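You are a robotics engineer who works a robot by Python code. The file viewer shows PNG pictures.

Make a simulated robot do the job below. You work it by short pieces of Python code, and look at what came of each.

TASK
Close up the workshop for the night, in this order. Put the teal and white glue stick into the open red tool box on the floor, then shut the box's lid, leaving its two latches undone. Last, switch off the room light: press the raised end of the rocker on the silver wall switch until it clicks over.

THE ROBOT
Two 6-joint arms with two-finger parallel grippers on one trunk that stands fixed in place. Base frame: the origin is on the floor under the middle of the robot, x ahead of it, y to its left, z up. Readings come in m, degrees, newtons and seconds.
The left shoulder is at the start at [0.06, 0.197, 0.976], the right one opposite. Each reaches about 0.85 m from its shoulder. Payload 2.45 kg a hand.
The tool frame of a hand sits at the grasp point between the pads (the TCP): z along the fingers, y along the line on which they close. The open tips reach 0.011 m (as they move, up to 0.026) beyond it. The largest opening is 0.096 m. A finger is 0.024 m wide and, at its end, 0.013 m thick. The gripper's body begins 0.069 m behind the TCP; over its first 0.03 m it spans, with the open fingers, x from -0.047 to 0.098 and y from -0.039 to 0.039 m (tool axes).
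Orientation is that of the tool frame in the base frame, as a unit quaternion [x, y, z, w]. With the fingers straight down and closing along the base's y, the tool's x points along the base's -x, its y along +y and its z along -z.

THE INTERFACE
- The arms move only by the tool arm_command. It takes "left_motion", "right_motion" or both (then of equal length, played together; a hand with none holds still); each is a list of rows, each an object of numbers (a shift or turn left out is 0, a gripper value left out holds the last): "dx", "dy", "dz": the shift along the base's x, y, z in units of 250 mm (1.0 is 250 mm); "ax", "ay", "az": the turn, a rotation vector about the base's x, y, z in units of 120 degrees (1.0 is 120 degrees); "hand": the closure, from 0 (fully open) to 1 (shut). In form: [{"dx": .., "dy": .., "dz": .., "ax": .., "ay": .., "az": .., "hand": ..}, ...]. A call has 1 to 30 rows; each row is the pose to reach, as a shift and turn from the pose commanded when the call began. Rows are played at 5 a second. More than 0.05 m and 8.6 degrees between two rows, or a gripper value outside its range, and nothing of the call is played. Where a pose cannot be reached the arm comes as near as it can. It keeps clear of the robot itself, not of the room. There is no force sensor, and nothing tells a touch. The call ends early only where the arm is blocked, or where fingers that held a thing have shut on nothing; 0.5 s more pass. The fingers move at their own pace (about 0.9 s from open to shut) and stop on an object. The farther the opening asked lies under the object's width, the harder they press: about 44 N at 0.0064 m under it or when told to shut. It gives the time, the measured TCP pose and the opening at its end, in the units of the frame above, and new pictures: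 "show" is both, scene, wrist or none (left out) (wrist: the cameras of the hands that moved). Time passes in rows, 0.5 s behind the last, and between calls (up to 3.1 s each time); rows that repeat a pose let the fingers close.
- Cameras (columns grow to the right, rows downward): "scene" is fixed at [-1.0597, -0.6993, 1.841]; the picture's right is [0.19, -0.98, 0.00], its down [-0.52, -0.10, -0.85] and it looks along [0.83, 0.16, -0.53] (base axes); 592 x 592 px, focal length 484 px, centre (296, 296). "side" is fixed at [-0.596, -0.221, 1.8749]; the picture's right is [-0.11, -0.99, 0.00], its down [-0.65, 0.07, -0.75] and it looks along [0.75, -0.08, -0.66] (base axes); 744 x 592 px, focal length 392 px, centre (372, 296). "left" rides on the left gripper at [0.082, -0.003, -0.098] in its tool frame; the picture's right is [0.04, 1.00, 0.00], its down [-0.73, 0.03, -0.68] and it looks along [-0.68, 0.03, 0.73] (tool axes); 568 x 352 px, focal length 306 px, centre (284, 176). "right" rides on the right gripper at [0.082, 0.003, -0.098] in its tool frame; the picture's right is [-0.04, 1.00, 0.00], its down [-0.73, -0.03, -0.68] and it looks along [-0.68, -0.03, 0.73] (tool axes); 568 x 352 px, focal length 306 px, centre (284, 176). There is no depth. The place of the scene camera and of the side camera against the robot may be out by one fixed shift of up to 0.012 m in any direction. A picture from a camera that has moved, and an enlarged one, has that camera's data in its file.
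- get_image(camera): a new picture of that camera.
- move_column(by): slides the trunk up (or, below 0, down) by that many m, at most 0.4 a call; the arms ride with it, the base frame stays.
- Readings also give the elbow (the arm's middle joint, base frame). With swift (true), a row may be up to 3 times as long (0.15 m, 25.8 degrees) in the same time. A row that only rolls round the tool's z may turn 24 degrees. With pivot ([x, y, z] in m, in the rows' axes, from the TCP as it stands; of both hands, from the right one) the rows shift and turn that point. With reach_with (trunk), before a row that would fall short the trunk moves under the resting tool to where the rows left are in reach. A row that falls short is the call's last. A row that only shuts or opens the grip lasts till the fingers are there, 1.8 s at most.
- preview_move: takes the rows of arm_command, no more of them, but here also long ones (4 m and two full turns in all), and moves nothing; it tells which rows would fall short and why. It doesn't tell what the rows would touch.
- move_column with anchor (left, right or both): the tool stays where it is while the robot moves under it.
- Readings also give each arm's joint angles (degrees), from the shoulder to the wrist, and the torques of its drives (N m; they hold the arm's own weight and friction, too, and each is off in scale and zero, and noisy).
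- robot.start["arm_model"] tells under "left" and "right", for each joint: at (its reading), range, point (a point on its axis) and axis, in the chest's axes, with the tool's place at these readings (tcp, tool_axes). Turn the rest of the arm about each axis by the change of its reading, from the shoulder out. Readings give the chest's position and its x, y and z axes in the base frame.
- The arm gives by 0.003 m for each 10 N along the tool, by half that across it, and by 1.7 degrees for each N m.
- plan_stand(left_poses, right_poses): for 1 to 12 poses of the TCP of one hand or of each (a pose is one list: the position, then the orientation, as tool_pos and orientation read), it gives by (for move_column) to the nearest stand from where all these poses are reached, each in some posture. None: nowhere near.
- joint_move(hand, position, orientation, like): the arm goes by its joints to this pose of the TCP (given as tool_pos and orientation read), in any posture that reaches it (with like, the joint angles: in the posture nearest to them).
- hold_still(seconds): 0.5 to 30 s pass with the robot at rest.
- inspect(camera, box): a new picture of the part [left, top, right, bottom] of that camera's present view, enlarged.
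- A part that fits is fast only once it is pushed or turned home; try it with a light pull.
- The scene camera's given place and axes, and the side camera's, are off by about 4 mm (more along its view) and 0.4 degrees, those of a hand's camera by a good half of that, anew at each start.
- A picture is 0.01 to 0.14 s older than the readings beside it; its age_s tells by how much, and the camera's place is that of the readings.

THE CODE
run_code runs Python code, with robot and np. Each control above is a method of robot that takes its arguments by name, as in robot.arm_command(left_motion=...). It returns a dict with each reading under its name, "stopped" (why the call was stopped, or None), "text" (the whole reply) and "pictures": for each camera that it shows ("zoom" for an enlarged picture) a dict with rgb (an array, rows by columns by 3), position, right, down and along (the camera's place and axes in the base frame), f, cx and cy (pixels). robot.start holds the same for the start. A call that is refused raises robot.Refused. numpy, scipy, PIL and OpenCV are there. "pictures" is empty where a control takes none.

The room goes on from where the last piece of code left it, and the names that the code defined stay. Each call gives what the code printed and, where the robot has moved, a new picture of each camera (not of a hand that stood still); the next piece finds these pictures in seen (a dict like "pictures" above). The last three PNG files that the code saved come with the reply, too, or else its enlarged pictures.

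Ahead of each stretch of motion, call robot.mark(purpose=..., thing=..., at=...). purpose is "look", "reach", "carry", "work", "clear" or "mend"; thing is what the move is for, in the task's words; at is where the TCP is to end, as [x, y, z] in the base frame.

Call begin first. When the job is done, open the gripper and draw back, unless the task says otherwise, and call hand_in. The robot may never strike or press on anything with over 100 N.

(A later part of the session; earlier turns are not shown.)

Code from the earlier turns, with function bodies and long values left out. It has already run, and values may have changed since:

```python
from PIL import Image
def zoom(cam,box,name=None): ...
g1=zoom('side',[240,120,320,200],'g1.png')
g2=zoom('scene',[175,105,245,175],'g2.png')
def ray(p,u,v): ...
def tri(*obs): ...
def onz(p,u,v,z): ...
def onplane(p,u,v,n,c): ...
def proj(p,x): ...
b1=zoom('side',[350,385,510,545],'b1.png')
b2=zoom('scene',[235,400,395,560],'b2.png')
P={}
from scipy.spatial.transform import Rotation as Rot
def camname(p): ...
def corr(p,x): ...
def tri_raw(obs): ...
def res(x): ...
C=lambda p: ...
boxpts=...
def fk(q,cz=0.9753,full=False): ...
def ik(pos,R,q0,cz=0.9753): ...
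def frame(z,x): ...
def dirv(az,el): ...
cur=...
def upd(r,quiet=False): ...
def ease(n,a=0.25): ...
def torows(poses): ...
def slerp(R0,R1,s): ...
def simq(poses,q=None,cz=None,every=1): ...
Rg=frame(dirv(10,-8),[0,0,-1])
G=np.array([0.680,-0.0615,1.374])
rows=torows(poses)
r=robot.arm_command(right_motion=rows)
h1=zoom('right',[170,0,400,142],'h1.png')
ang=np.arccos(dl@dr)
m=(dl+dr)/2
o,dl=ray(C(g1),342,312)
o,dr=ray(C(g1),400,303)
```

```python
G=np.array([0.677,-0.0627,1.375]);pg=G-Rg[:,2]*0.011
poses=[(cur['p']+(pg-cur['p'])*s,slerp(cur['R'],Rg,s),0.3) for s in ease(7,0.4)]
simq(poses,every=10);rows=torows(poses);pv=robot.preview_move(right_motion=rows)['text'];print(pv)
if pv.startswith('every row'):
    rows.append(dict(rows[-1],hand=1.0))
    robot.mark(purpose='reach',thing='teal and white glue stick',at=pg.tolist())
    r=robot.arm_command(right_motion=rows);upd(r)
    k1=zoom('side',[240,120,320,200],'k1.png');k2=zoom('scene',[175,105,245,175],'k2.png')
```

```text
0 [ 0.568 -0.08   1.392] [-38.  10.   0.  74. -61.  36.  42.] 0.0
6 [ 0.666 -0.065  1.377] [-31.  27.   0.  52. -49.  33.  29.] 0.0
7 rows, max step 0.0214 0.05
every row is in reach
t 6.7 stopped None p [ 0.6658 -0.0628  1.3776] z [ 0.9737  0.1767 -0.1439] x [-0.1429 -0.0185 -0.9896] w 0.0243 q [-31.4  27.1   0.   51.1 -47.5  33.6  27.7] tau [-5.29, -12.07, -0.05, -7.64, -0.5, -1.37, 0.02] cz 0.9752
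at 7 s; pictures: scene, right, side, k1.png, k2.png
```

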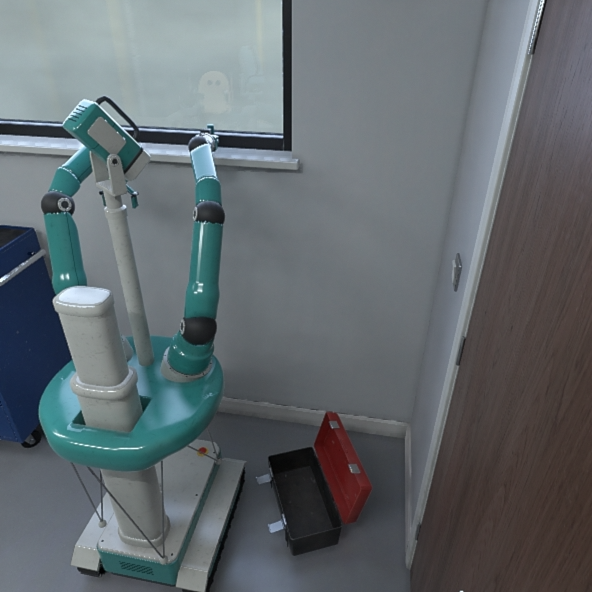

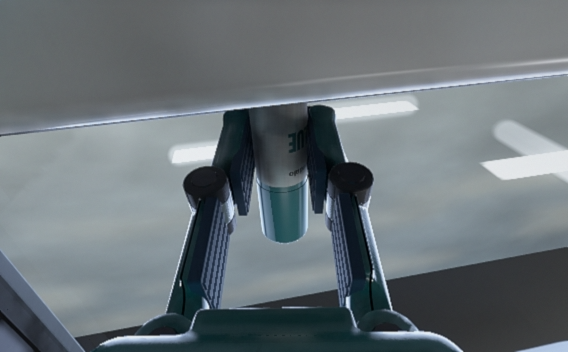

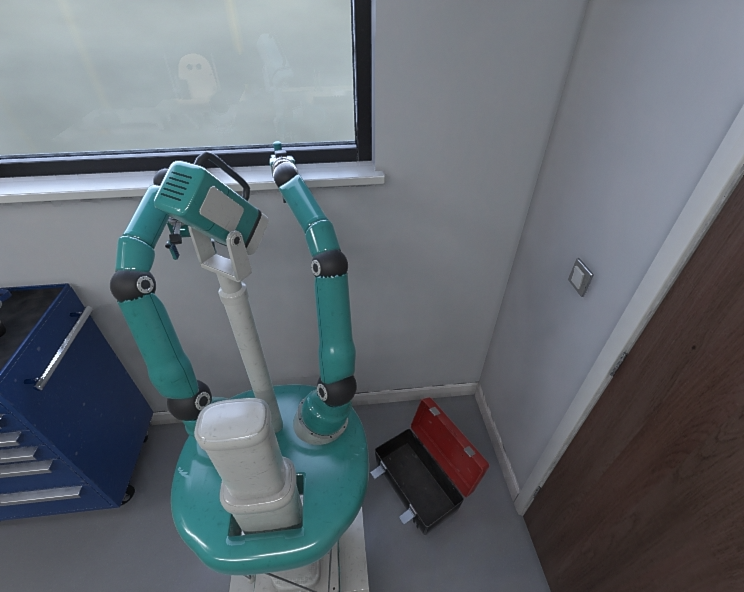

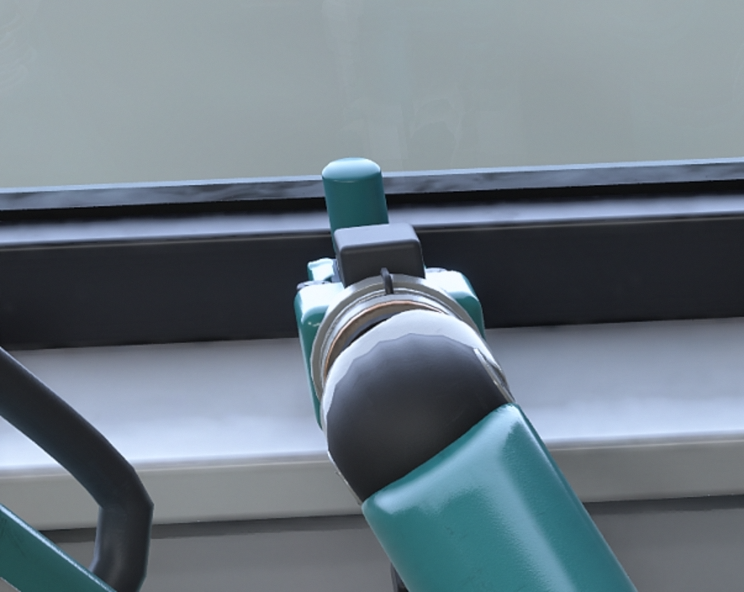

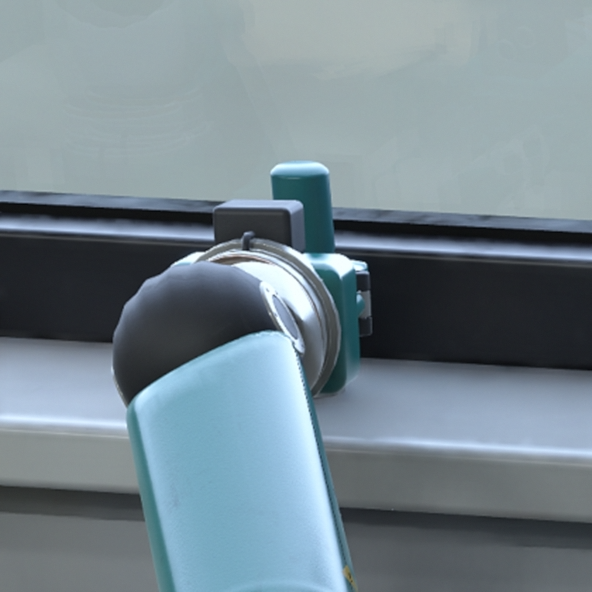

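```python
c_tool=cur['R'].T@np.array([0,0,1.]);g_tool=cur['R'].T@(G+[0.001,0,0.003]-cur['p']);print(c_tool,g_tool)
u=dirv(26.2,0);n=dirv(116.2,0);Z=np.array([0,0,1.])
ctr=(P['FL']+P['BL']+P['BR']+P['FR'])/4;print('ctr',ctr)
for k in boxpts: d=P[k]-ctr;print(k,round(d@u,3),round(d@n,3),P[k][2])
Rp=frame(dirv(26.2,-90+8.2),u)
for cz in (0.68,0.715,0.74):
    for du,dn in ((0,0),(-0.03,0),(-0.03,-0.015)):
        p=ctr+u*du+n*dn;p[2]=0.035
        print(cz,du,dn,ik(p,Rp,[75,95,0,60,0,10,80],cz))
H=ctr-n*0.104;H[2]=0.122
def lidpose(th,ph,rr=0.195,du=0,lean=0):
    e=lambda a:n*np.cos(np.radians(a))+Z*np.sin(np.radians(a))
    return H+u*du+e(th)*rr+e(th+90)*0.03,frame(-e(ph)+u*np.tan(np.radians(lean)),u)
for cz in (0.70,0.74):
    q=[60,60,0,60,0,60,80]
    for th,ph in ((105,95),(90,88),(75,80),(60,72),(45,65),(30,58),(15,50),(3,45)):
        p,R=lidpose(th,ph);q=np.array(q,float);q[4]=0;q[6]=80;q,e=ik(p,R,q,cz);print(cz,th,ph,p,q.round(0),round(e,3),fk(q,cz,True)[2][[3,5]].round(3).tolist())
```

```text
[-0.9896  0.0072 -0.1439] [-0.0021 -0.0021  0.0118]
ctr [ 0.1781 -0.5108  0.1184]
FL 0.197 0.1 0.1176
BL 0.194 -0.1 0.1221
BR -0.193 -0.101 0.1145
FR -0.198 0.102 0.1196
FRbottom -0.191 0.092 -0.0026
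lid rim far top 0.192 -0.156 0.324
lid rim near top -0.196 -0.158 0.3237
lid top far 0.18 -0.2 0.3198
lid top near -0.192 -0.205 0.3057
lid rim near bottom -0.198 -0.107 0.1309
lid rim far bottom 0.195 -0.108 0.1269
catch far 0.108 -0.163 0.3324
catch near -0.114 -0.163 0.3322
latch near tip a -0.097 0.168 0.0945
latch near tip b -0.129 0.166 0.0818
latch far tip a 0.131 0.166 0.0826
hinge far 0.105 -0.1 0.1341
hinge near -0.116 -0.104 0.1279
tab far 0.035 -0.168 0.3239
tab near -0.034 -0.168 0.3221
floor far back 0.178 -0.086 0.0166
0.68 0 0 (array([78.8563, 89.3009,  0.    , 71.539 , 67.5749,  4.3962,  6.752 ]), np.float64(1.758817756688548e-13))
0.68 -0.03 0 (array([82.3696, 89.2082,  0.    , 69.8774, 54.1663,  6.308 , 16.9021]), np.float64(5.343660023597389e-14))
0.68 -0.03 -0.015 (array([81.7905, 89.7537,  0.    , 66.1811, 36.1046,  8.4002, 35.6476]), np.float64(6.231332236971852e-14))
0.715 0 0 (array([79.1383, 96.7049,  0.    , 59.9153, 35.1193,  7.2211, 39.0929]), np.float64(4.670625351434416e-10))
0.715 -0.03 0 (array([82.5609, 96.7722,  0.    , 57.9585, 32.7752,  9.5752, 38.3094]), np.float64(3.13931983226394e-13))
0.715 -0.03 -0.015 (array([81.9907, 97.7059,  0.    , 53.4886, 23.5744, 12.5803, 48.1984]), np.float64(1.5602222189807396e-13))
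0.74 0 0 (array([ 79.3316, 102.9594,   0.    ,  49.2847,  22.3391,  11.1217,  51.8533]), np.float64(4.574809555096736e-14))
0.74 -0.03 0 (array([ 82.692 , 103.2723,   0.    ,  46.8336,  22.4936,  13.7166,  48.6806]), np.float64(4.0549535274312966e-14))
0.74 -0.03 -0.015 (array([ 82.1279, 104.8997,   0.    ,  40.9128,  16.8213,  17.6644,  55.0652]), np.float64(2.9727508713908335e-13))
0.7 105 95 [ 0.2591 -0.6754  0.3026] [ 68.  61.   0.  63. -11.  43.  93.] 0.0 [[0.174, -0.514, 0.728], [0.268, -0.693, 0.523]]
0.7 90 88 [ 0.2373 -0.631   0.317 ] [ 69.  50.   0.  90. -20.  20. 102.] 0.0 [[0.159, -0.507, 0.79], [0.234, -0.624, 0.538]]
0.7 75 80 [ 0.2146 -0.5848  0.3181] [ 71.  45.   0. 111.  48.  -7.  34.] 0.0 [[0.148, -0.502, 0.815], [0.198, -0.55, 0.536]]
0.7 60 72 [ 0.1925 -0.5399  0.3059] [ 73.  47.   0. 125.   5. -30.  74.] 0.0 [[0.141, -0.509, 0.802], [0.162, -0.479, 0.517]]
0.7 45 65 [ 0.1725 -0.4994  0.2811] [ 76.  56.   0. 133.  -1. -53.  77.] 0.0 [[0.134, -0.523, 0.748], [0.131, -0.415, 0.482]]
0.7 30 58 [ 0.1561 -0.466   0.2455] [ 80.  70.   0. 133.  -6. -73.  76.] 0.0 [[0.118, -0.528, 0.667], [0.104, -0.361, 0.433]]
0.7 15 50 [ 0.1443 -0.4421  0.2014] [ 85.  85.   0. 125. -12. -88.  73.] 0.0 [[0.092, -0.511, 0.581], [0.081, -0.314, 0.371]]
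0.7 3 45 [ 0.1388 -0.4308  0.1622] [ 88.  95.   0. 115. -16. -92.  71.] 0.0 [[0.074, -0.487, 0.529], [0.07, -0.29, 0.319]]
0.74 105 95 [ 0.2591 -0.6754  0.3026] [ 69.  67.   0.  57. -11.  42.  93.] 0.0 [[0.176, -0.514, 0.729], [0.268, -0.693, 0.523]]
0.74 90 88 [ 0.2373 -0.631   0.317 ] [ 70.  56.   0.  86. -21.  18. 103.] 0.0 [[0.163, -0.514, 0.794], [0.234, -0.624, 0.538]]
0.74 75 80 [ 0.2146 -0.5848  0.3181] [ 71.  52.   0. 106.  35.  -9.  46.] 0.0 [[0.152, -0.513, 0.818], [0.198, -0.55, 0.536]]
0.74 60 72 [ 0.1925 -0.5399  0.3059] [ 73.  54.   0. 120.   4. -32.  75.] 0.0 [[0.144, -0.518, 0.801], [0.162, -0.479, 0.517]]
0.74 45 65 [ 0.1725 -0.4994  0.2811] [ 76.  63.   0. 126.  -2. -54.  77.] 0.0 [[0.134, -0.526, 0.747], [0.131, -0.415, 0.482]]
0.74 30 58 [ 0.1561 -0.466   0.2455] [ 80.  76.   0. 125.  -6. -72.  76.] 0.0 [[0.116, -0.522, 0.671], [0.104, -0.361, 0.433]]
0.74 15 50 [ 0.1443 -0.4421  0.2014] [ 85.  90.   0. 117. -12. -85.  73.] 0.0 [[0.09, -0.498, 0.592], [0.081, -0.314, 0.371]]
0.74 3 45 [ 0.1388 -0.4308  0.1622] [ 88. 100.   0. 106. -16. -88.  72.] 0.0 [[0.073, -0.47, 0.543], [0.07, -0.29, 0.319]]
at 7 s; pictures: none, as the robot has not moved
```

```python
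from scipy.interpolate import BSpline
def bspl(ctrl,k=3):
    ctrl=np.array(ctrl,float);m=len(ctrl);k=min(k,m-1)
    return BSpline(np.r_[[0]*k,np.linspace(0,1,m-k+1),[1]*k],ctrl,k)
def retime(fn,N,a=0.2,wl=0.05,wa=8.6):
    ss=np.linspace(0,1,400);ps=[fn(s) for s in ss]
    d=[max(np.linalg.norm(ps[i+1][0]-ps[i][0])/wl,np.degrees(Rot.from_matrix(ps[i+1][1]@ps[i][1].T).magnitude())/wa) for i in range(len(ss)-1)]
    L=np.r_[0,np.cumsum(d)];print('length in rows',L[-1].round(1))
    return [fn(s) for s in np.interp(ease(N,a)*L[-1],L,ss)]
place=ctr-0.02*u-0.005*n;place[2]=0.035
hover=place-0.02*u-0.01*n;hover[2]=0.56
Rh=Rot.from_rotvec(u*np.radians(6)).as_matrix()@frame(dirv(26.2,-90+6),u);print(Rh[:,2]@n)
p0=cur['p'].copy();R0=cur['R'].copy()
sp=bspl([p0,p0+[-0.004,0,0.035],[0.56,-0.09,1.42],[0.50,-0.24,1.27],[0.45,-0.44,0.98],[0.28,-0.54,0.68],hover])
ssx=np.linspace(0,1,400);LL=np.r_[0,np.cumsum(np.linalg.norm(np.diff(sp(ssx),axis=0),axis=1))];print(LL[-1])
def fn(s):
    l=np.interp(s,ssx,LL);t=np.clip((l-0.06)/(LL[-1]-0.06),0,1);t=(np.sqrt(t*t+0.01)-0.1)/(np.sqrt(1.01)-0.1)
    return sp(s),slerp(R0,Rh,t),None
poses=retime(fn,30,0.15)
simq(poses);rows=torows(poses);print(robot.preview_move(right_motion=rows)['text'])
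```

```text
0.10395584540887969
1.1903424005017997
length in rows 23.8
0 [ 0.664 -0.063  1.385] [-32.  28.   0.  49. -46.  35.  26.] 0.0
1 [ 0.65  -0.067  1.401] [-33.  27.   0.  47. -45.  38.  24.] 0.0
2 [ 0.62  -0.079  1.408] [-34.  20.   0.  56. -48.  37.  28.] 0.0
3 [ 0.585 -0.1    1.399] [-35.  11.   0.  69. -54.  36.  36.] 0.0
4 [ 0.557 -0.128  1.378] [-34.   4.   0.  81. -62.  35.  47.] 0.0
5 [ 0.538 -0.157  1.35 ] [-33.  -2.   0.  90. -68.  35.  58.] 0.0
6 [ 0.524 -0.186  1.32 ] [-30.  -6.   0.  99. -74.  35.  70.] 0.0
7 [ 0.513 -0.215  1.287] [-27. -10.   0. 106. -79.  35.  80.] 0.0
8 [ 0.503 -0.243  1.254] [-23. -12.   0. 112. -83.  35.  90.] 0.0
9 [ 0.495 -0.27   1.219] [-19. -14.   0. 117. -86.  34.  99.] 0.0
10 [ 0.487 -0.296  1.184] [-14. -15.   0. 121. -89.  34. 108.] 0.0
11 [ 0.478 -0.321  1.148] [ -9. -15.   0. 125. -92.  32. 116.] 0.0
12 [ 0.469 -0.344  1.112] [ -3. -14.   0. 129. -95.  31. 125.] 0.0
13 [ 0.459 -0.367  1.075] [  3. -13.   0. 132. -98.  29. 134.] 0.0
14 [ 0.447 -0.388  1.038] [   9.  -11.    0.  134. -102.   27.  142.] 0.0
15 [ 0.434 -0.408  1.   ] [  14.   -9.    0.  136. -107.   25.  151.] 0.0
16 [ 0.42  -0.427  0.963] [  20.   -6.    0.  137. -112.   23.  161.] 0.0
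17 [ 0.404 -0.445  0.925] [  26.   -2.    0.  138. -117.   21.  170.] 0.0
18 [ 0.386 -0.461  0.887] [  32.    2.    0.  137. -116.   19.  172.] 0.452
19 [ 0.367 -0.476  0.85 ] [  37.    6.    0.  135. -113.   16.  172.] 0.897
20 [ 0.347 -0.49   0.812] [  43.   11.    0.  133. -111.   13.  172.] 1.18
21 [ 0.325 -0.502  0.776] [  48.   16.    0.  131. -108.   10.  172.] 1.288
22 [ 0.302 -0.513  0.739] [  54.   21.    0.  128. -106.    8.  172.] 1.215
23 [ 0.277 -0.522  0.704] [  59.   26.    0.  126. -105.    6.  172.] 0.957
24 [ 0.25  -0.529  0.669] [  64.   32.    0.  123. -103.    3.  172.] 0.519
25 [ 0.222 -0.535  0.635] [ 69.  37.   0. 120. -85.   2. 156.] 0.0
26 [ 0.194 -0.539  0.604] [ 73.  42.   0. 115.  -9.   4.  81.] 0.0
27 [ 0.17  -0.541  0.58 ] [ 77.  46.   0. 110.   0.   8.  73.] 0.0
28 [ 0.154 -0.542  0.565] [ 79.  49.   0. 107.   2.  11.  72.] 0.0
29 [ 0.149 -0.542  0.56 ] [ 79.  50.   0. 106.   2.  12.  72.] 0.0
30 rows, max step 0.0445 7.45
right hand would fall short: row 19, 20, 21, 22, 23, 24, 25, 26, 27 (row 19: joint 6 at its end (1 is at the shoulder); short by 0.013 m and 2.0 degrees; another posture of the arm reaches the last pose; with reach_with the robot looks for a place from which the rows are in reach)
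at 7 s; pictures: scene, side
```

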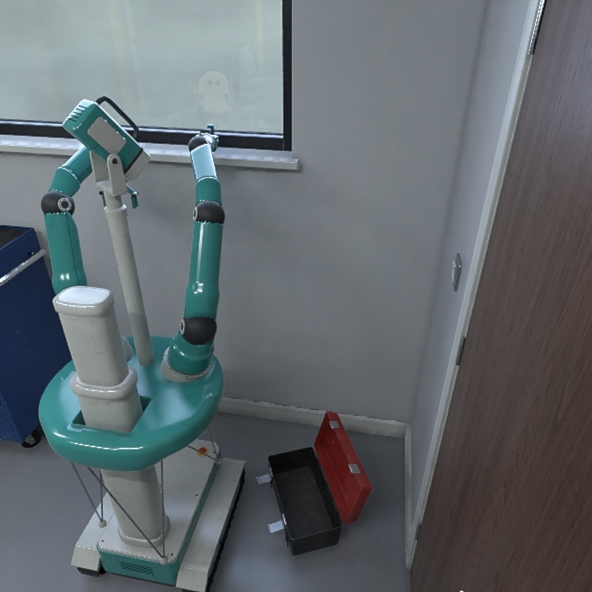

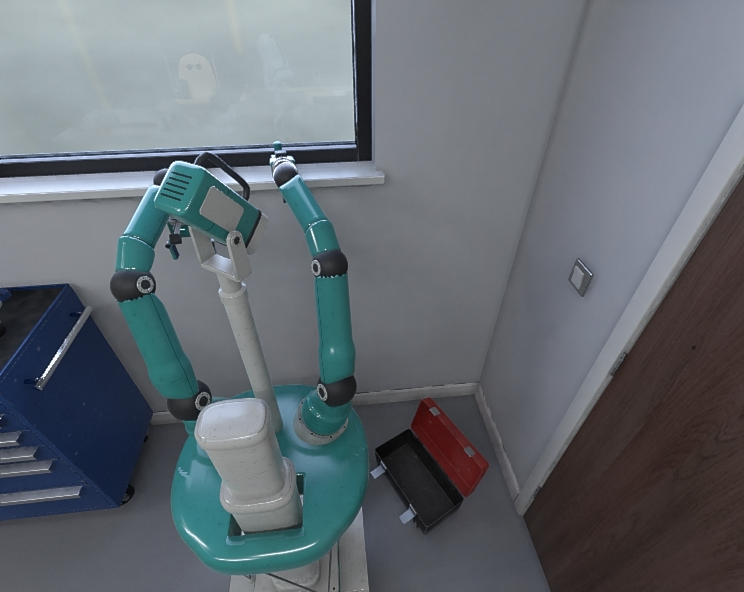

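```python
qa,_=ik(p0,R0,cur['q']);qb,_=ik(p0+[-0.008,0,0.026],R0,qa);qc,_=ik(np.array([0.55,-0.085,1.40]),frame(dirv(10,-14),[0,0,-1]),qa)
qh,_=ik(hover,Rh,[79,50,0,106,2,12,72])
print(qa,qb,qc,qh)
qd=np.array([-15,-8,0,110,-35,42,50]);qe=np.array([35,12,0,128,-15,26,62])
spq=bspl([qa,qb,qc,qd,qe,qh])
def fn(s):
    p,R=fk(spq(s),cur['cz']);return p,R,None
poses=retime(fn,30,0.15)
simq(poses);rows=torows(poses);print(robot.preview_move(right_motion=rows)['text'])
for p,R,h in poses[:9]:
    print('stick bottom',p+R@(g_tool-0.048*c_tool),'camera corner',p+R@np.array([0.098,0,-0.069]))
```

```text
[-31.4393  27.2499   0.      51.1765 -47.7458  33.4885  27.979 ] [-32.9216  29.5134   0.      42.034  -42.8614  39.354   21.442 ] [-40.1141  10.1379   0.      66.9057 -50.9441  45.9472  31.5156] [ 79.4857  49.8018   0.     106.1694   2.4093  11.7154  71.8366]
length in rows 24.4
0 [ 0.663 -0.063  1.385] [-32.  28.   0.  49. -47.  35.  26.] 0.0
1 [ 0.644 -0.066  1.397] [-33.  26.   0.  49. -45.  39.  25.] 0.0
2 [ 0.613 -0.078  1.393] [-35.  20.   0.  56. -46.  42.  27.] 0.0
3 [ 0.586 -0.1    1.369] [-34.  13.   0.  66. -46.  43.  31.] 0.0
4 [ 0.569 -0.123  1.334] [-32.   8.   0.  75. -46.  44.  35.] 0.0
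5 [ 0.558 -0.146  1.296] [-29.   5.   0.  82. -44.  44.  38.] 0.0
6 [ 0.55  -0.168  1.257] [-26.   2.   0.  88. -42.  43.  41.] 0.0
7 [ 0.543 -0.189  1.217] [-22.   1.   0.  93. -40.  43.  43.] 0.0
8 [ 0.536 -0.21   1.177] [-18.  -0.   0.  98. -38.  42.  45.] 0.0
9 [ 0.528 -0.231  1.137] [-13.  -0.   0. 102. -36.  40.  47.] 0.0
10 [ 0.519 -0.252  1.098] [ -9.  -0.   0. 106. -34.  39.  49.] 0.0
11 [ 0.508 -0.273  1.059] [ -4.   0.   0. 109. -31.  38.  51.] 0.0
12 [ 0.495 -0.293  1.02 ] [  1.   2.   0. 112. -29.  36.  53.] 0.0
13 [ 0.481 -0.314  0.984] [  7.   3.   0. 115. -27.  35.  54.] 0.0
14 [ 0.466 -0.334  0.949] [ 12.   5.   0. 117. -25.  33.  56.] 0.0
15 [ 0.451 -0.353  0.916] [ 17.   7.   0. 118. -22.  32.  57.] 0.0
16 [ 0.436 -0.373  0.885] [ 22.  10.   0. 119. -20.  30.  59.] 0.0
17 [ 0.419 -0.392  0.855] [ 27.  12.   0. 119. -18.  28.  60.] 0.0
18 [ 0.402 -0.411  0.826] [ 33.  15.   0. 119. -16.  27.  61.] 0.0
19 [ 0.383 -0.429  0.797] [ 38.  18.   0. 119. -14.  25.  62.] 0.0
20 [ 0.363 -0.448  0.769] [ 43.  22.   0. 119. -12.  23.  64.] 0.0
21 [ 0.341 -0.466  0.74 ] [ 48.  25.   0. 118. -10.  22.  65.] 0.0
22 [ 0.317 -0.483  0.712] [ 53.  29.   0. 116.  -8.  20.  66.] 0.0
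23 [ 0.291 -0.499  0.683] [ 58.  32.   0. 115.  -6.  19.  67.] 0.0
24 [ 0.262 -0.513  0.655] [ 63.  36.   0. 113.  -4.  17.  68.] 0.0
25 [ 0.231 -0.525  0.626] [ 68.  40.   0. 111.  -2.  15.  69.] 0.0
26 [ 0.2   -0.534  0.599] [ 73.  44.   0. 109.  -0.  14.  70.] 0.0
27 [ 0.173 -0.539  0.578] [ 76.  47.   0. 108.   1.  13.  71.] 0.0
28 [ 0.155 -0.541  0.565] [ 79.  49.   0. 107.   2.  12.  72.] 0.0
29 [ 0.149 -0.542  0.56 ] [ 79.  50.   0. 106.   2.  12.  72.] 0.0
30 rows, max step 0.0456 7.84
every row is in reach
stick bottom [ 0.6749 -0.0631  1.3372] camera corner [ 0.5814 -0.0771  1.2979]
stick bottom [ 0.6554 -0.066   1.349 ] camera corner [ 0.5612 -0.08    1.3116]
stick bottom [ 0.621  -0.078   1.3448] camera corner [ 0.5247 -0.0911  1.3128]
stick bottom [ 0.5901 -0.0985  1.3197] camera corner [ 0.4912 -0.1089  1.2954]
stick bottom [ 0.569  -0.1206  1.2847] camera corner [ 0.468  -0.1268  1.2689]
stick bottom [ 0.5541 -0.1414  1.247 ] camera corner [ 0.452  -0.1427  1.2399]
stick bottom [ 0.5423 -0.1609  1.2086] camera corner [ 0.44   -0.1569  1.2103]
stick bottom [ 0.5317 -0.1795  1.1701] camera corner [ 0.4303 -0.1699  1.1809]
stick bottom [ 0.5214 -0.1975  1.1319] camera corner [ 0.4222 -0.1822  1.1517]
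at 7 s; pictures: scene, side
```

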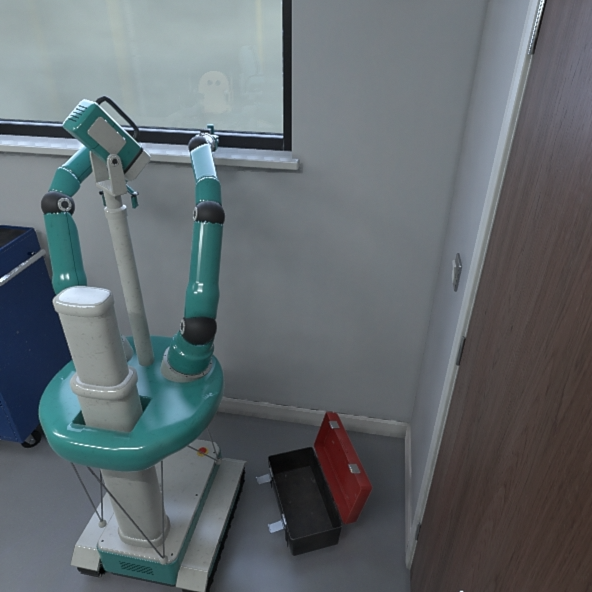

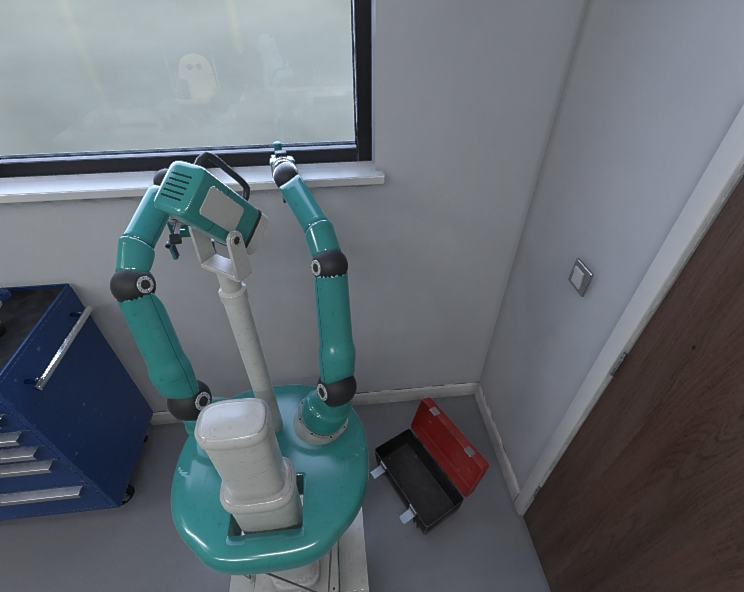

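```python
qb,_=ik(p0+[-0.008,0,0.03],R0,qa)
qc,_=ik(np.array([0.58,-0.08,1.415]),frame(dirv(10,-10),[0,0,-1]),qa)
qc2,_=ik(np.array([0.51,-0.11,1.385]),frame(dirv(8,-18),[0,0,-1]),qa)
qd=np.array([-12,-8,0,112,-34,41,51]);qe=np.array([38,14,0,129,-14,25,63])
spq=bspl([qa,qb,qc,qc2,qd,qe,qh])
poses=retime(fn,30,0.14)
simq(poses,every=3);rows=torows(poses);print(robot.preview_move(right_motion=rows)['text'])
for p,R,h in poses[:9]:
    print('stick bottom',p+R@(g_tool-0.048*c_tool),'top',p+R@(g_tool+0.048*c_tool))
```

```text
length in rows 25.5
0 [ 0.663 -0.063  1.386] [-32.  28.   0.  48. -46.  35.  26.] 0.0
3 [ 0.568 -0.086  1.407] [-39.  13.   0.  63. -50.  45.  30.] 0.0
6 [ 0.528 -0.153  1.297] [-32.   0.   0.  86. -46.  47.  39.] 0.0
9 [ 0.52  -0.216  1.17 ] [-18.  -2.   0. 101. -38.  43.  46.] 0.0
12 [ 0.497 -0.28   1.046] [ -2.  -0.   0. 111. -31.  38.  52.] 0.0
15 [ 0.454 -0.34   0.933] [ 14.   5.   0. 118. -24.  33.  57.] 0.0
18 [ 0.404 -0.397  0.837] [ 30.  13.   0. 121. -17.  28.  61.] 0.0
21 [ 0.344 -0.453  0.749] [ 46.  24.   0. 119. -11.  22.  65.] 0.0
24 [ 0.267 -0.504  0.662] [ 62.  35.   0. 114.  -5.  17.  68.] 0.0
27 [ 0.175 -0.537  0.58 ] [ 76.  47.   0. 108.   1.  13.  71.] 0.0
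29 [ 0.149 -0.542  0.56 ] [ 79.  50.   0. 106.   2.  12.  72.] 0.0
30 rows, max step 0.0473 8.14
every row is in reach
stick bottom [ 0.6756 -0.0632  1.3384] top [ 0.6756 -0.0632  1.4344]
stick bottom [ 0.658  -0.0653  1.3559] top [ 0.6587 -0.0651  1.4519]
stick bottom [ 0.6211 -0.0727  1.3649] top [ 0.6241 -0.072   1.4608]
stick bottom [ 0.5762 -0.0865  1.3589] top [ 0.5832 -0.085   1.4547]
stick bottom [ 0.543  -0.1083  1.3302] top [ 0.5582 -0.1079  1.425 ]
stick bottom [ 0.5302 -0.1299  1.2897] top [ 0.5544 -0.1334  1.3825]
stick bottom [ 0.5231 -0.1496  1.2482] top [ 0.5555 -0.1584  1.3381]
stick bottom [ 0.5173 -0.1682  1.2067] top [ 0.5569 -0.1832  1.2929]
stick bottom [ 0.5114 -0.1861  1.1657] top [ 0.5572 -0.2081  1.2472]
at 7 s; pictures: scene, side
```

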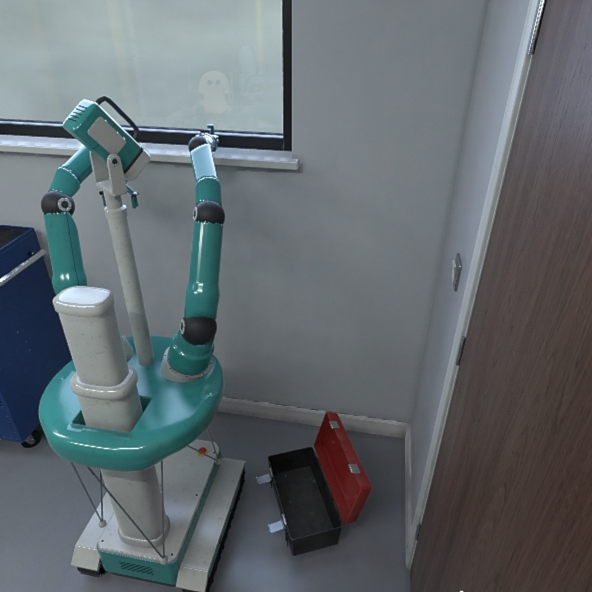

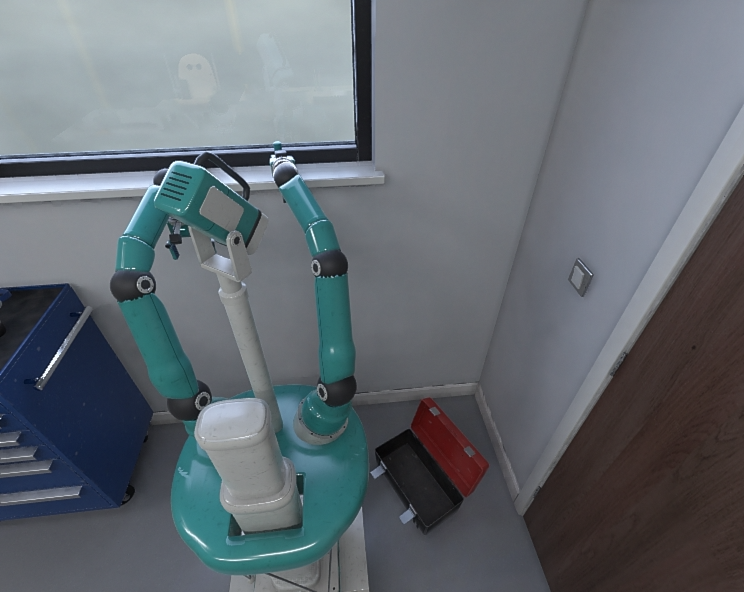

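```python
robot.mark(purpose='carry',thing='teal and white glue stick',at=place.tolist())
r=robot.arm_command(right_motion=rows);upd(r)
```

```text
t 13.2 stopped None p [ 0.1492 -0.5438  0.5579] z [ 0.0423  0.143  -0.9888] x [0.8942 0.436  0.1014] w 0.0243 q [ 79.4  49.7   0.  105.6   1.1  12.7  72.9] tau [-1.55, -17.14, -0.35, -1.6, -0.18, 0.26, 0.07] cz 0.9753
at 13 s; pictures: scene, right, side
```

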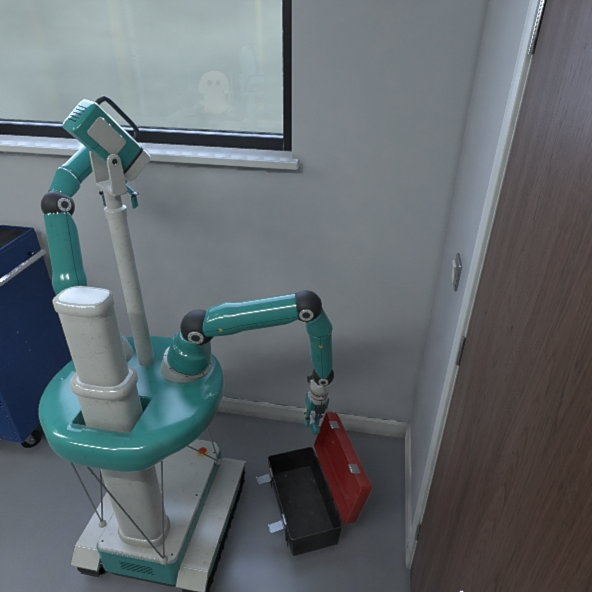

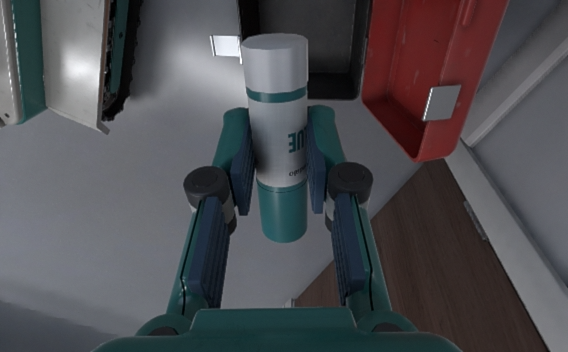

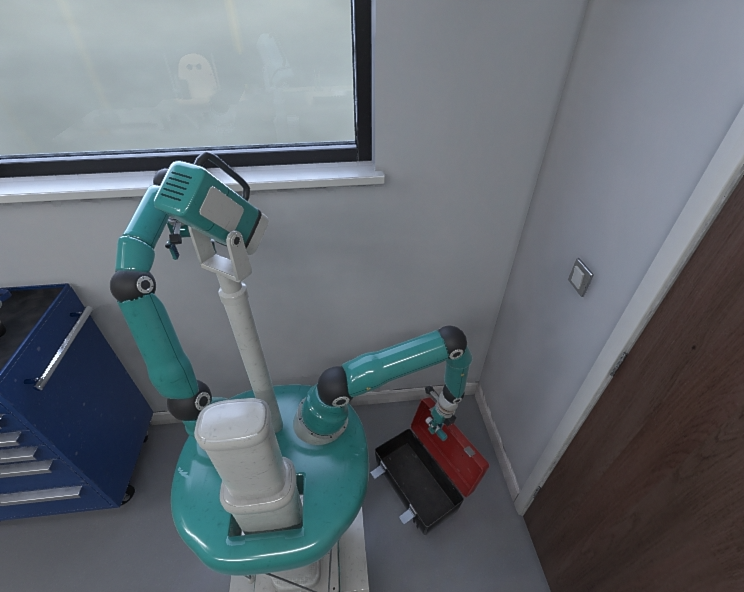

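```python
hA=seen['right']
a1=zoom('right',[290,40,500,170],'a1.png');a2=zoom('right',[150,0,310,100],'a2.png')
for k in ('BR','catch near','lid rim near top','lid top near','lid rim near bottom'): print(k,proj(a1,P[k]))
for k in ('latch near tip a','latch near tip b'): print(k,proj(a2,P[k]))
a3=zoom('scene',[285,365,355,445],'a3.png')
print(proj(C(a3),cur['p']),proj(C(a3),cur['p']-cur['R'][:,2]*0.2216))
```

```text
BR [192.8148 150.96  ]
catch near [417.3254 178.742 ]
lid rim near top [352.6465 332.937 ]
lid top near [446.2689 308.2557]
lid rim near bottom [203.1653 167.311 ]
latch near tip a [225.8573 136.1118]
latch near tip b [246.3136 193.0033]
[239.3647 400.0547] [318.4264  74.531 ]
at 13 s; pictures: a1.png, a2.png, a3.png
```

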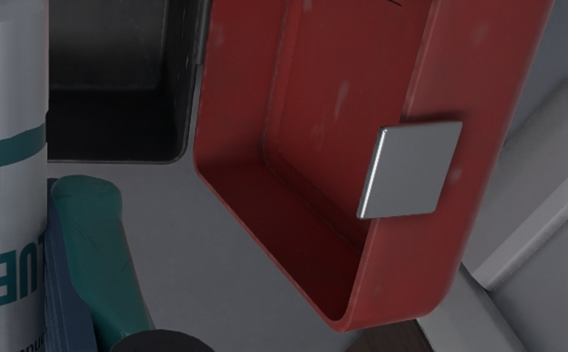

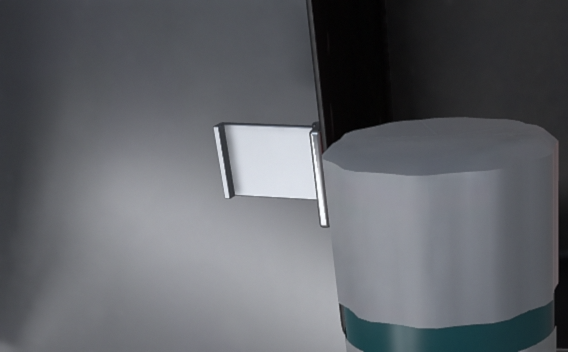

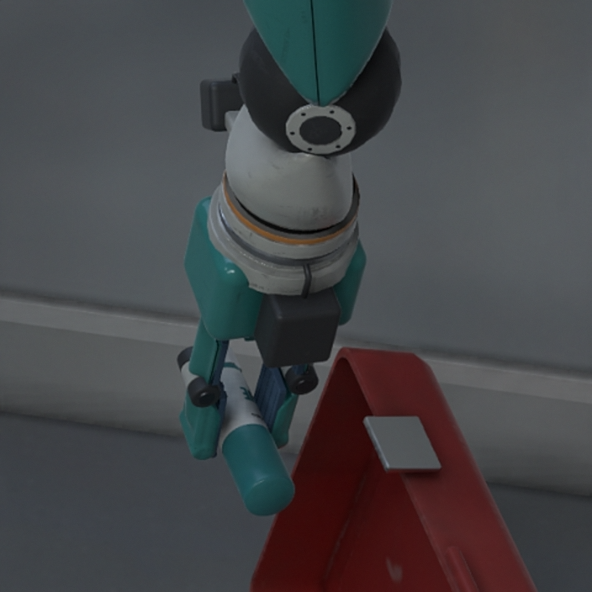

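```python
robot.mark(purpose='carry',thing='teal and white glue stick',at=place.tolist())
r=robot.move_column(by=-0.25);upd(r)
a4=zoom('right',[290,40,568,212],'a4.png');a5=zoom('right',[60,30,290,172],'a5.png')
for k in ('BR','catch near','lid rim near bottom','hinge near'): print(k,proj(a4,P[k]))
for k in ('latch near tip a','latch near tip b','FR'): print(k,proj(a5,P[k]))
```

```text
t 16.8 stopped None p [ 0.1489 -0.5442  0.3099] z [ 0.0422  0.143  -0.9888] x [0.8933 0.4378 0.1015] w 0.0243 q [ 79.4  49.6   0.  105.6   1.1  12.8  72.8] tau [-1.08, -16.37, -0.33, -2.04, -0.11, 0.17, 0.05] cz 0.7251
BR [179.2022 282.8765]
catch near [647.5019 609.9063]
lid rim near bottom [192.4161 307.3455]
hinge near [212.4847 175.3656]
latch near tip a [216.2652 152.3378]
latch near tip b [250.2466 203.2118]
FR [375.3322 362.7267]
at 17 s; pictures: scene, right, left, side, a4.png, a5.png
```

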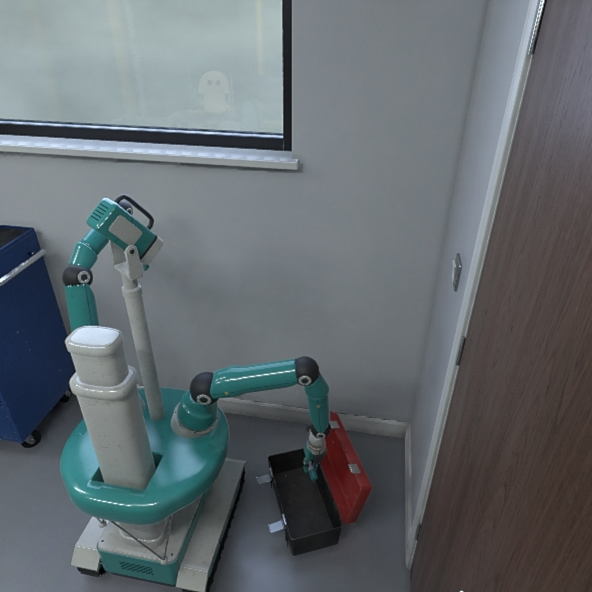

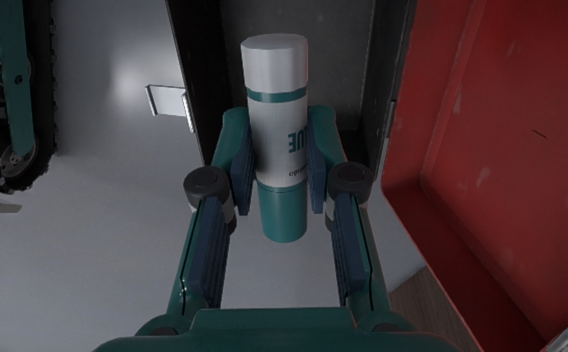

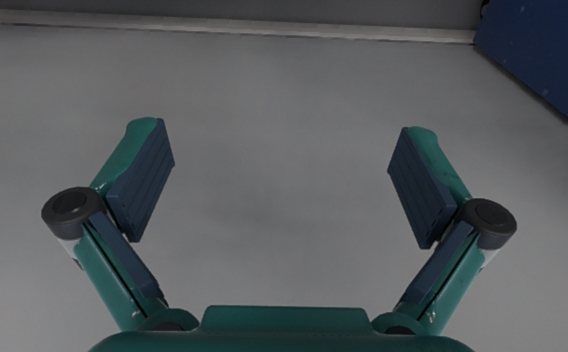

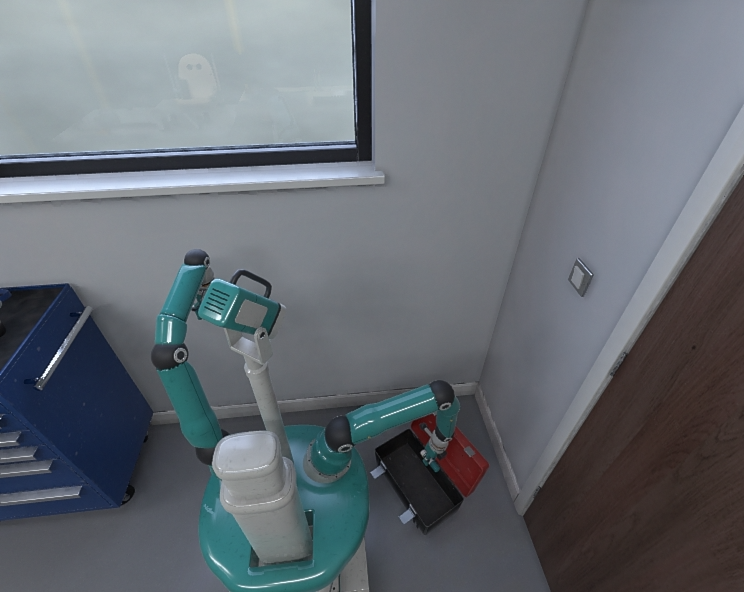

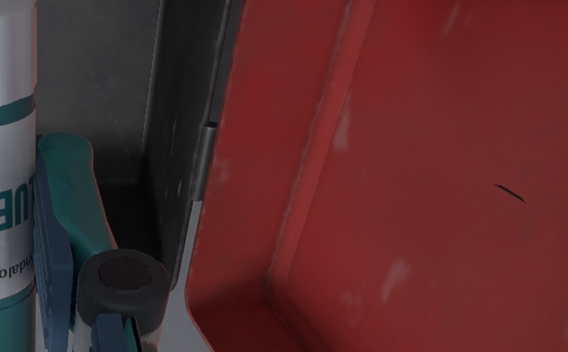

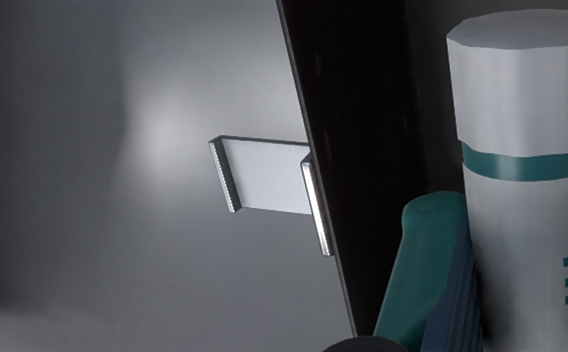

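```python
def bright(p,name,g=0.55):
    Image.fromarray((255*(p['rgb']/255.)**g).astype(np.uint8)).save(name)
e1=zoom('side',[375,425,475,535]);e2=zoom('scene',[255,445,365,555]);e3=zoom('right',[170,0,450,174])
bright(e1,'e1.png');bright(e2,'e2.png');bright(e3,'e3.png')
for a,b in (((315,261),(288,295)),((356,383),(274,410)),((275,365),(204,378))): print(tri((C(b1),*a),(C(b2),*b)))
```

```text
(array([ 0.316 , -0.5332,  0.0032]), [0.0002, 0.0002])
(array([ 0.1359, -0.5457,  0.0452]), [0.0015, 0.0015])
(array([ 0.1855, -0.4562,  0.0065]), [0.0004, 0.0004])
at 17 s; pictures: e1.png, e2.png, e3.png
```

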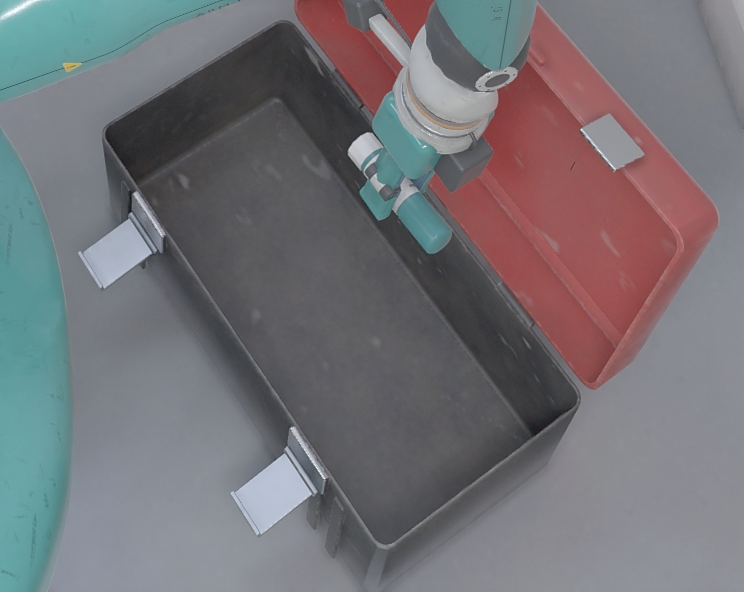

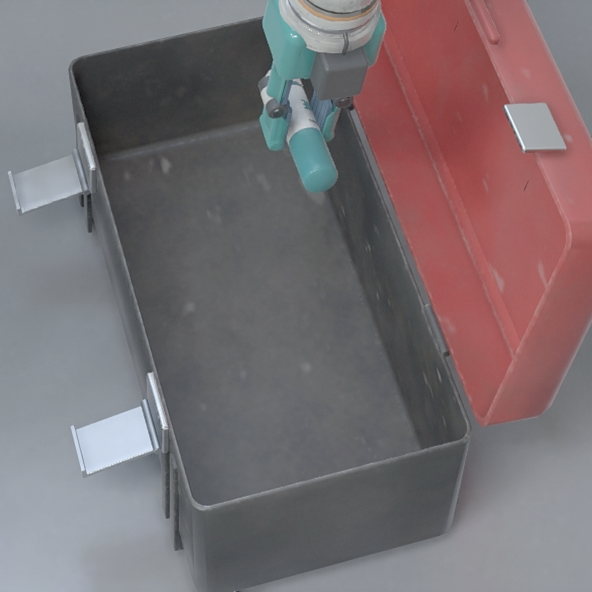

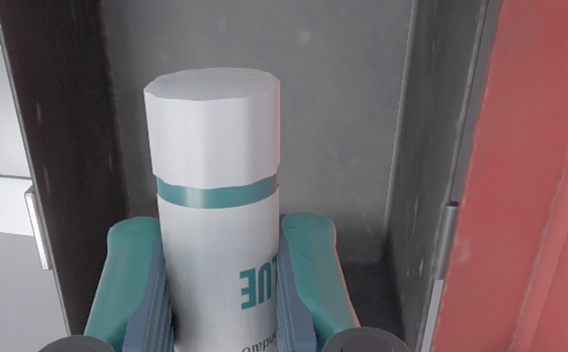

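```python
for a,b in (((184,181),(166,165)),((256,316),(190,307)),((376,341),(305,367)),((320,167),(319,196)),((249,190),(214,188))): print(tri((C(e1),*a),(C(e2),*b)))
for z in (0.0,0.005,0.02): print(z,proj(e3,onz(C(e1),376,341,z)),proj(e3,onz(C(e2),305,367,z)))
print('latch tip a',tri((a2,214,126),(a5,209,142),(C(e1),231,494),(C(e2),72,428)))
print('latch tip b',tri((a2,226,197),(a5,231,212),(C(e1),258,534),(C(e2),84,475)))
print('scratch',tri((a4,510,193),(C(e1),573,165),(C(e2),526,186)))
print('catch corners',tri((a1,381,127),(C(e1),580,129),(C(e2),503,105)),tri((a1,462,122),(C(e1),610,114),(C(e2),545,103)),tri((a1,434,212),(C(e1),643,153),(C(e2),566,148)),tri((a1,358,218),(C(e1),613,168),(C(e2),523,149)))
print('hinge end',tri((a4,211,125),(a1,201,64),(C(e1),500,285),(C(e2),428,306)))
place[2]=0.036
Rp=frame(dirv(26.2,-90+8.2),u);Rp=Rot.from_rotvec(u*np.radians(1.0)).as_matrix()@Rp
poses=[(cur['p']+(place-cur['p'])*s,slerp(cur['R'],Rp,s**2),None) for s in (0.04,0.16,0.32,0.48,0.63,0.76,0.86,0.93,0.97,0.99,1)]
simq(poses);rows=torows(poses);print(robot.preview_move(right_motion=rows)['text'])
```

```text
(array([ 0.3146, -0.4106,  0.0025]), [0.0003, 0.0003])
(array([ 0.1876, -0.4556,  0.0032]), [0.0007, 0.0007])
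(array([ 0.1537, -0.5539,  0.0042]), [0.0006, 0.0006])
(array([ 0.3215, -0.5393, -0.0142]), [0.0002, 0.0002])
(array([ 0.2805, -0.461 ,  0.0346]), [0.0042, 0.0042])
0.0 [312.5445  35.7832] [309.7372  34.267 ]
0.005 [309.4829  40.0385] [307.5339  41.7385]
0.02 [300.0691  53.4731] [300.7816  64.6366]
latch tip a (array([ 0.0177, -0.3995,  0.0916]), [0.0041, 0.0018, 0.0021, 0.0037])
latch tip b (array([-0.014 , -0.4154,  0.0912]), [0.0045, 0.002, 0.0024, 0.0046])
scratch (array([ 0.1894, -0.7067,  0.2123]), [0.0012, 0.0009, 0.0003])
catch corners (array([ 0.1593, -0.6838,  0.3334]), [0.0032, 0.0017, 0.0015]) (array([ 0.173 , -0.7131,  0.3252]), [0.0026, 0.0015, 0.0012]) (array([ 0.1385, -0.7298,  0.3255]), [0.0022, 0.0013, 0.0015]) (array([ 0.1249, -0.7003,  0.3348]), [0.0029, 0.0016, 0.0018])
hinge end (array([ 0.1275, -0.6435,  0.1414]), [0.0182, 0.0219, 0.0052, 0.002])
0 [ 0.149 -0.543  0.299] [ 79.  52.   0. 104.   1.  12.  73.] 0.0
1 [ 0.151 -0.541  0.266] [ 79.  57.   0. 100.   2.  10.  72.] 0.0
2 [ 0.153 -0.538  0.222] [80. 64.  0. 95.  4.  9. 69.] 0.0
3 [ 0.155 -0.535  0.178] [80. 72.  0. 88.  9.  8. 65.] 0.0
4 [ 0.157 -0.532  0.137] [80. 79.  0. 80. 14.  8. 59.] 0.0
5 [ 0.159 -0.529  0.102] [80. 86.  0. 72. 18.  8. 55.] 0.0
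6 [ 0.16  -0.527  0.074] [81. 91.  0. 65. 20. 10. 52.] 0.0
7 [ 0.161 -0.526  0.055] [81. 95.  0. 59. 21. 11. 52.] 0.0
8 [ 0.162 -0.525  0.044] [81. 98.  0. 55. 21. 12. 52.] 0.0
9 [ 0.162 -0.524  0.039] [81. 99.  0. 53. 21. 12. 52.] 0.0
10 [ 0.162 -0.524  0.036] [81. 99.  0. 52. 21. 13. 52.] 0.0
11 rows, max step 0.044 1.05
every row is in reach
at 17 s; pictures: scene, side
```

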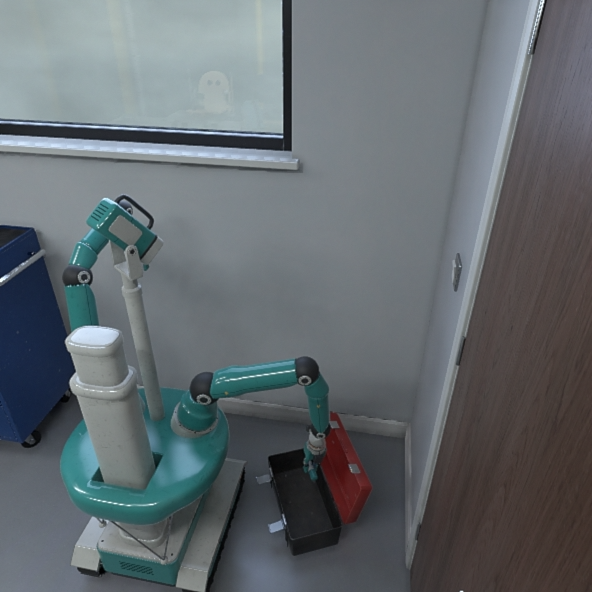

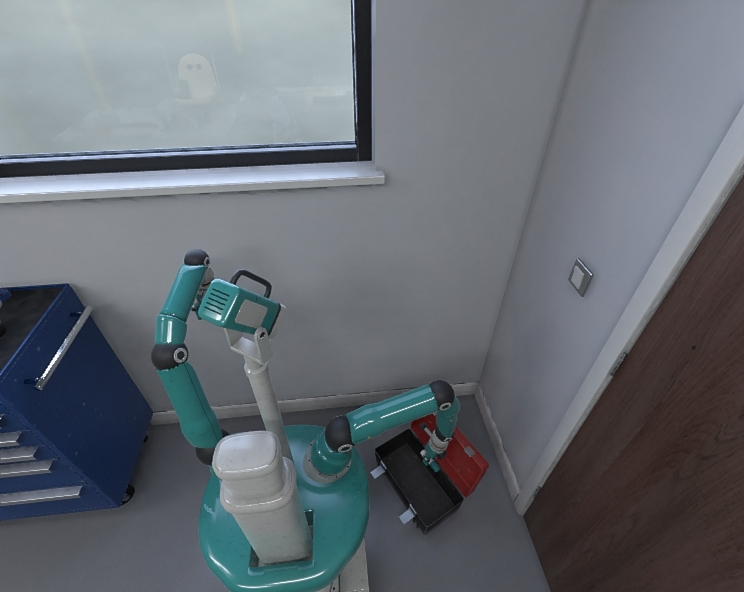

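```python
place[2]=0.0325
poses=[(cur['p']+(place-cur['p'])*s,slerp(cur['R'],Rp,s**2),None) for s in (0.04,0.16,0.32,0.48,0.63,0.76,0.86,0.93,0.97,0.99,1)]
rows=torows(poses)
robot.mark(purpose='carry',thing='teal and white glue stick',at=place.tolist())
r=robot.arm_command(right_motion=rows);upd(r)
e4=zoom('side',[375,425,475,535]);e5=zoom('scene',[255,445,365,555]);e6=robot.get_image(camera='right')['pictures']['right']
bright(e4,'e4.png');bright(e5,'e5.png');bright(e6,'e6.png',0.7)
```

```text
11 rows, max step 0.0446 1.05
t 19.4 stopped None p [ 0.1608 -0.5238  0.033 ] z [ 0.1229  0.0712 -0.9899] x [0.8912 0.4308 0.1416] w 0.0243 q [81.2 99.9  0.  51.9 22.1 12.3 50.8] tau [-1.68, -14.97, -0.42, -1.83, -0.15, 0.15, 0.13] cz 0.7251
at 19 s; pictures: scene, right, side, e4.png, e5.png, e6.png
```

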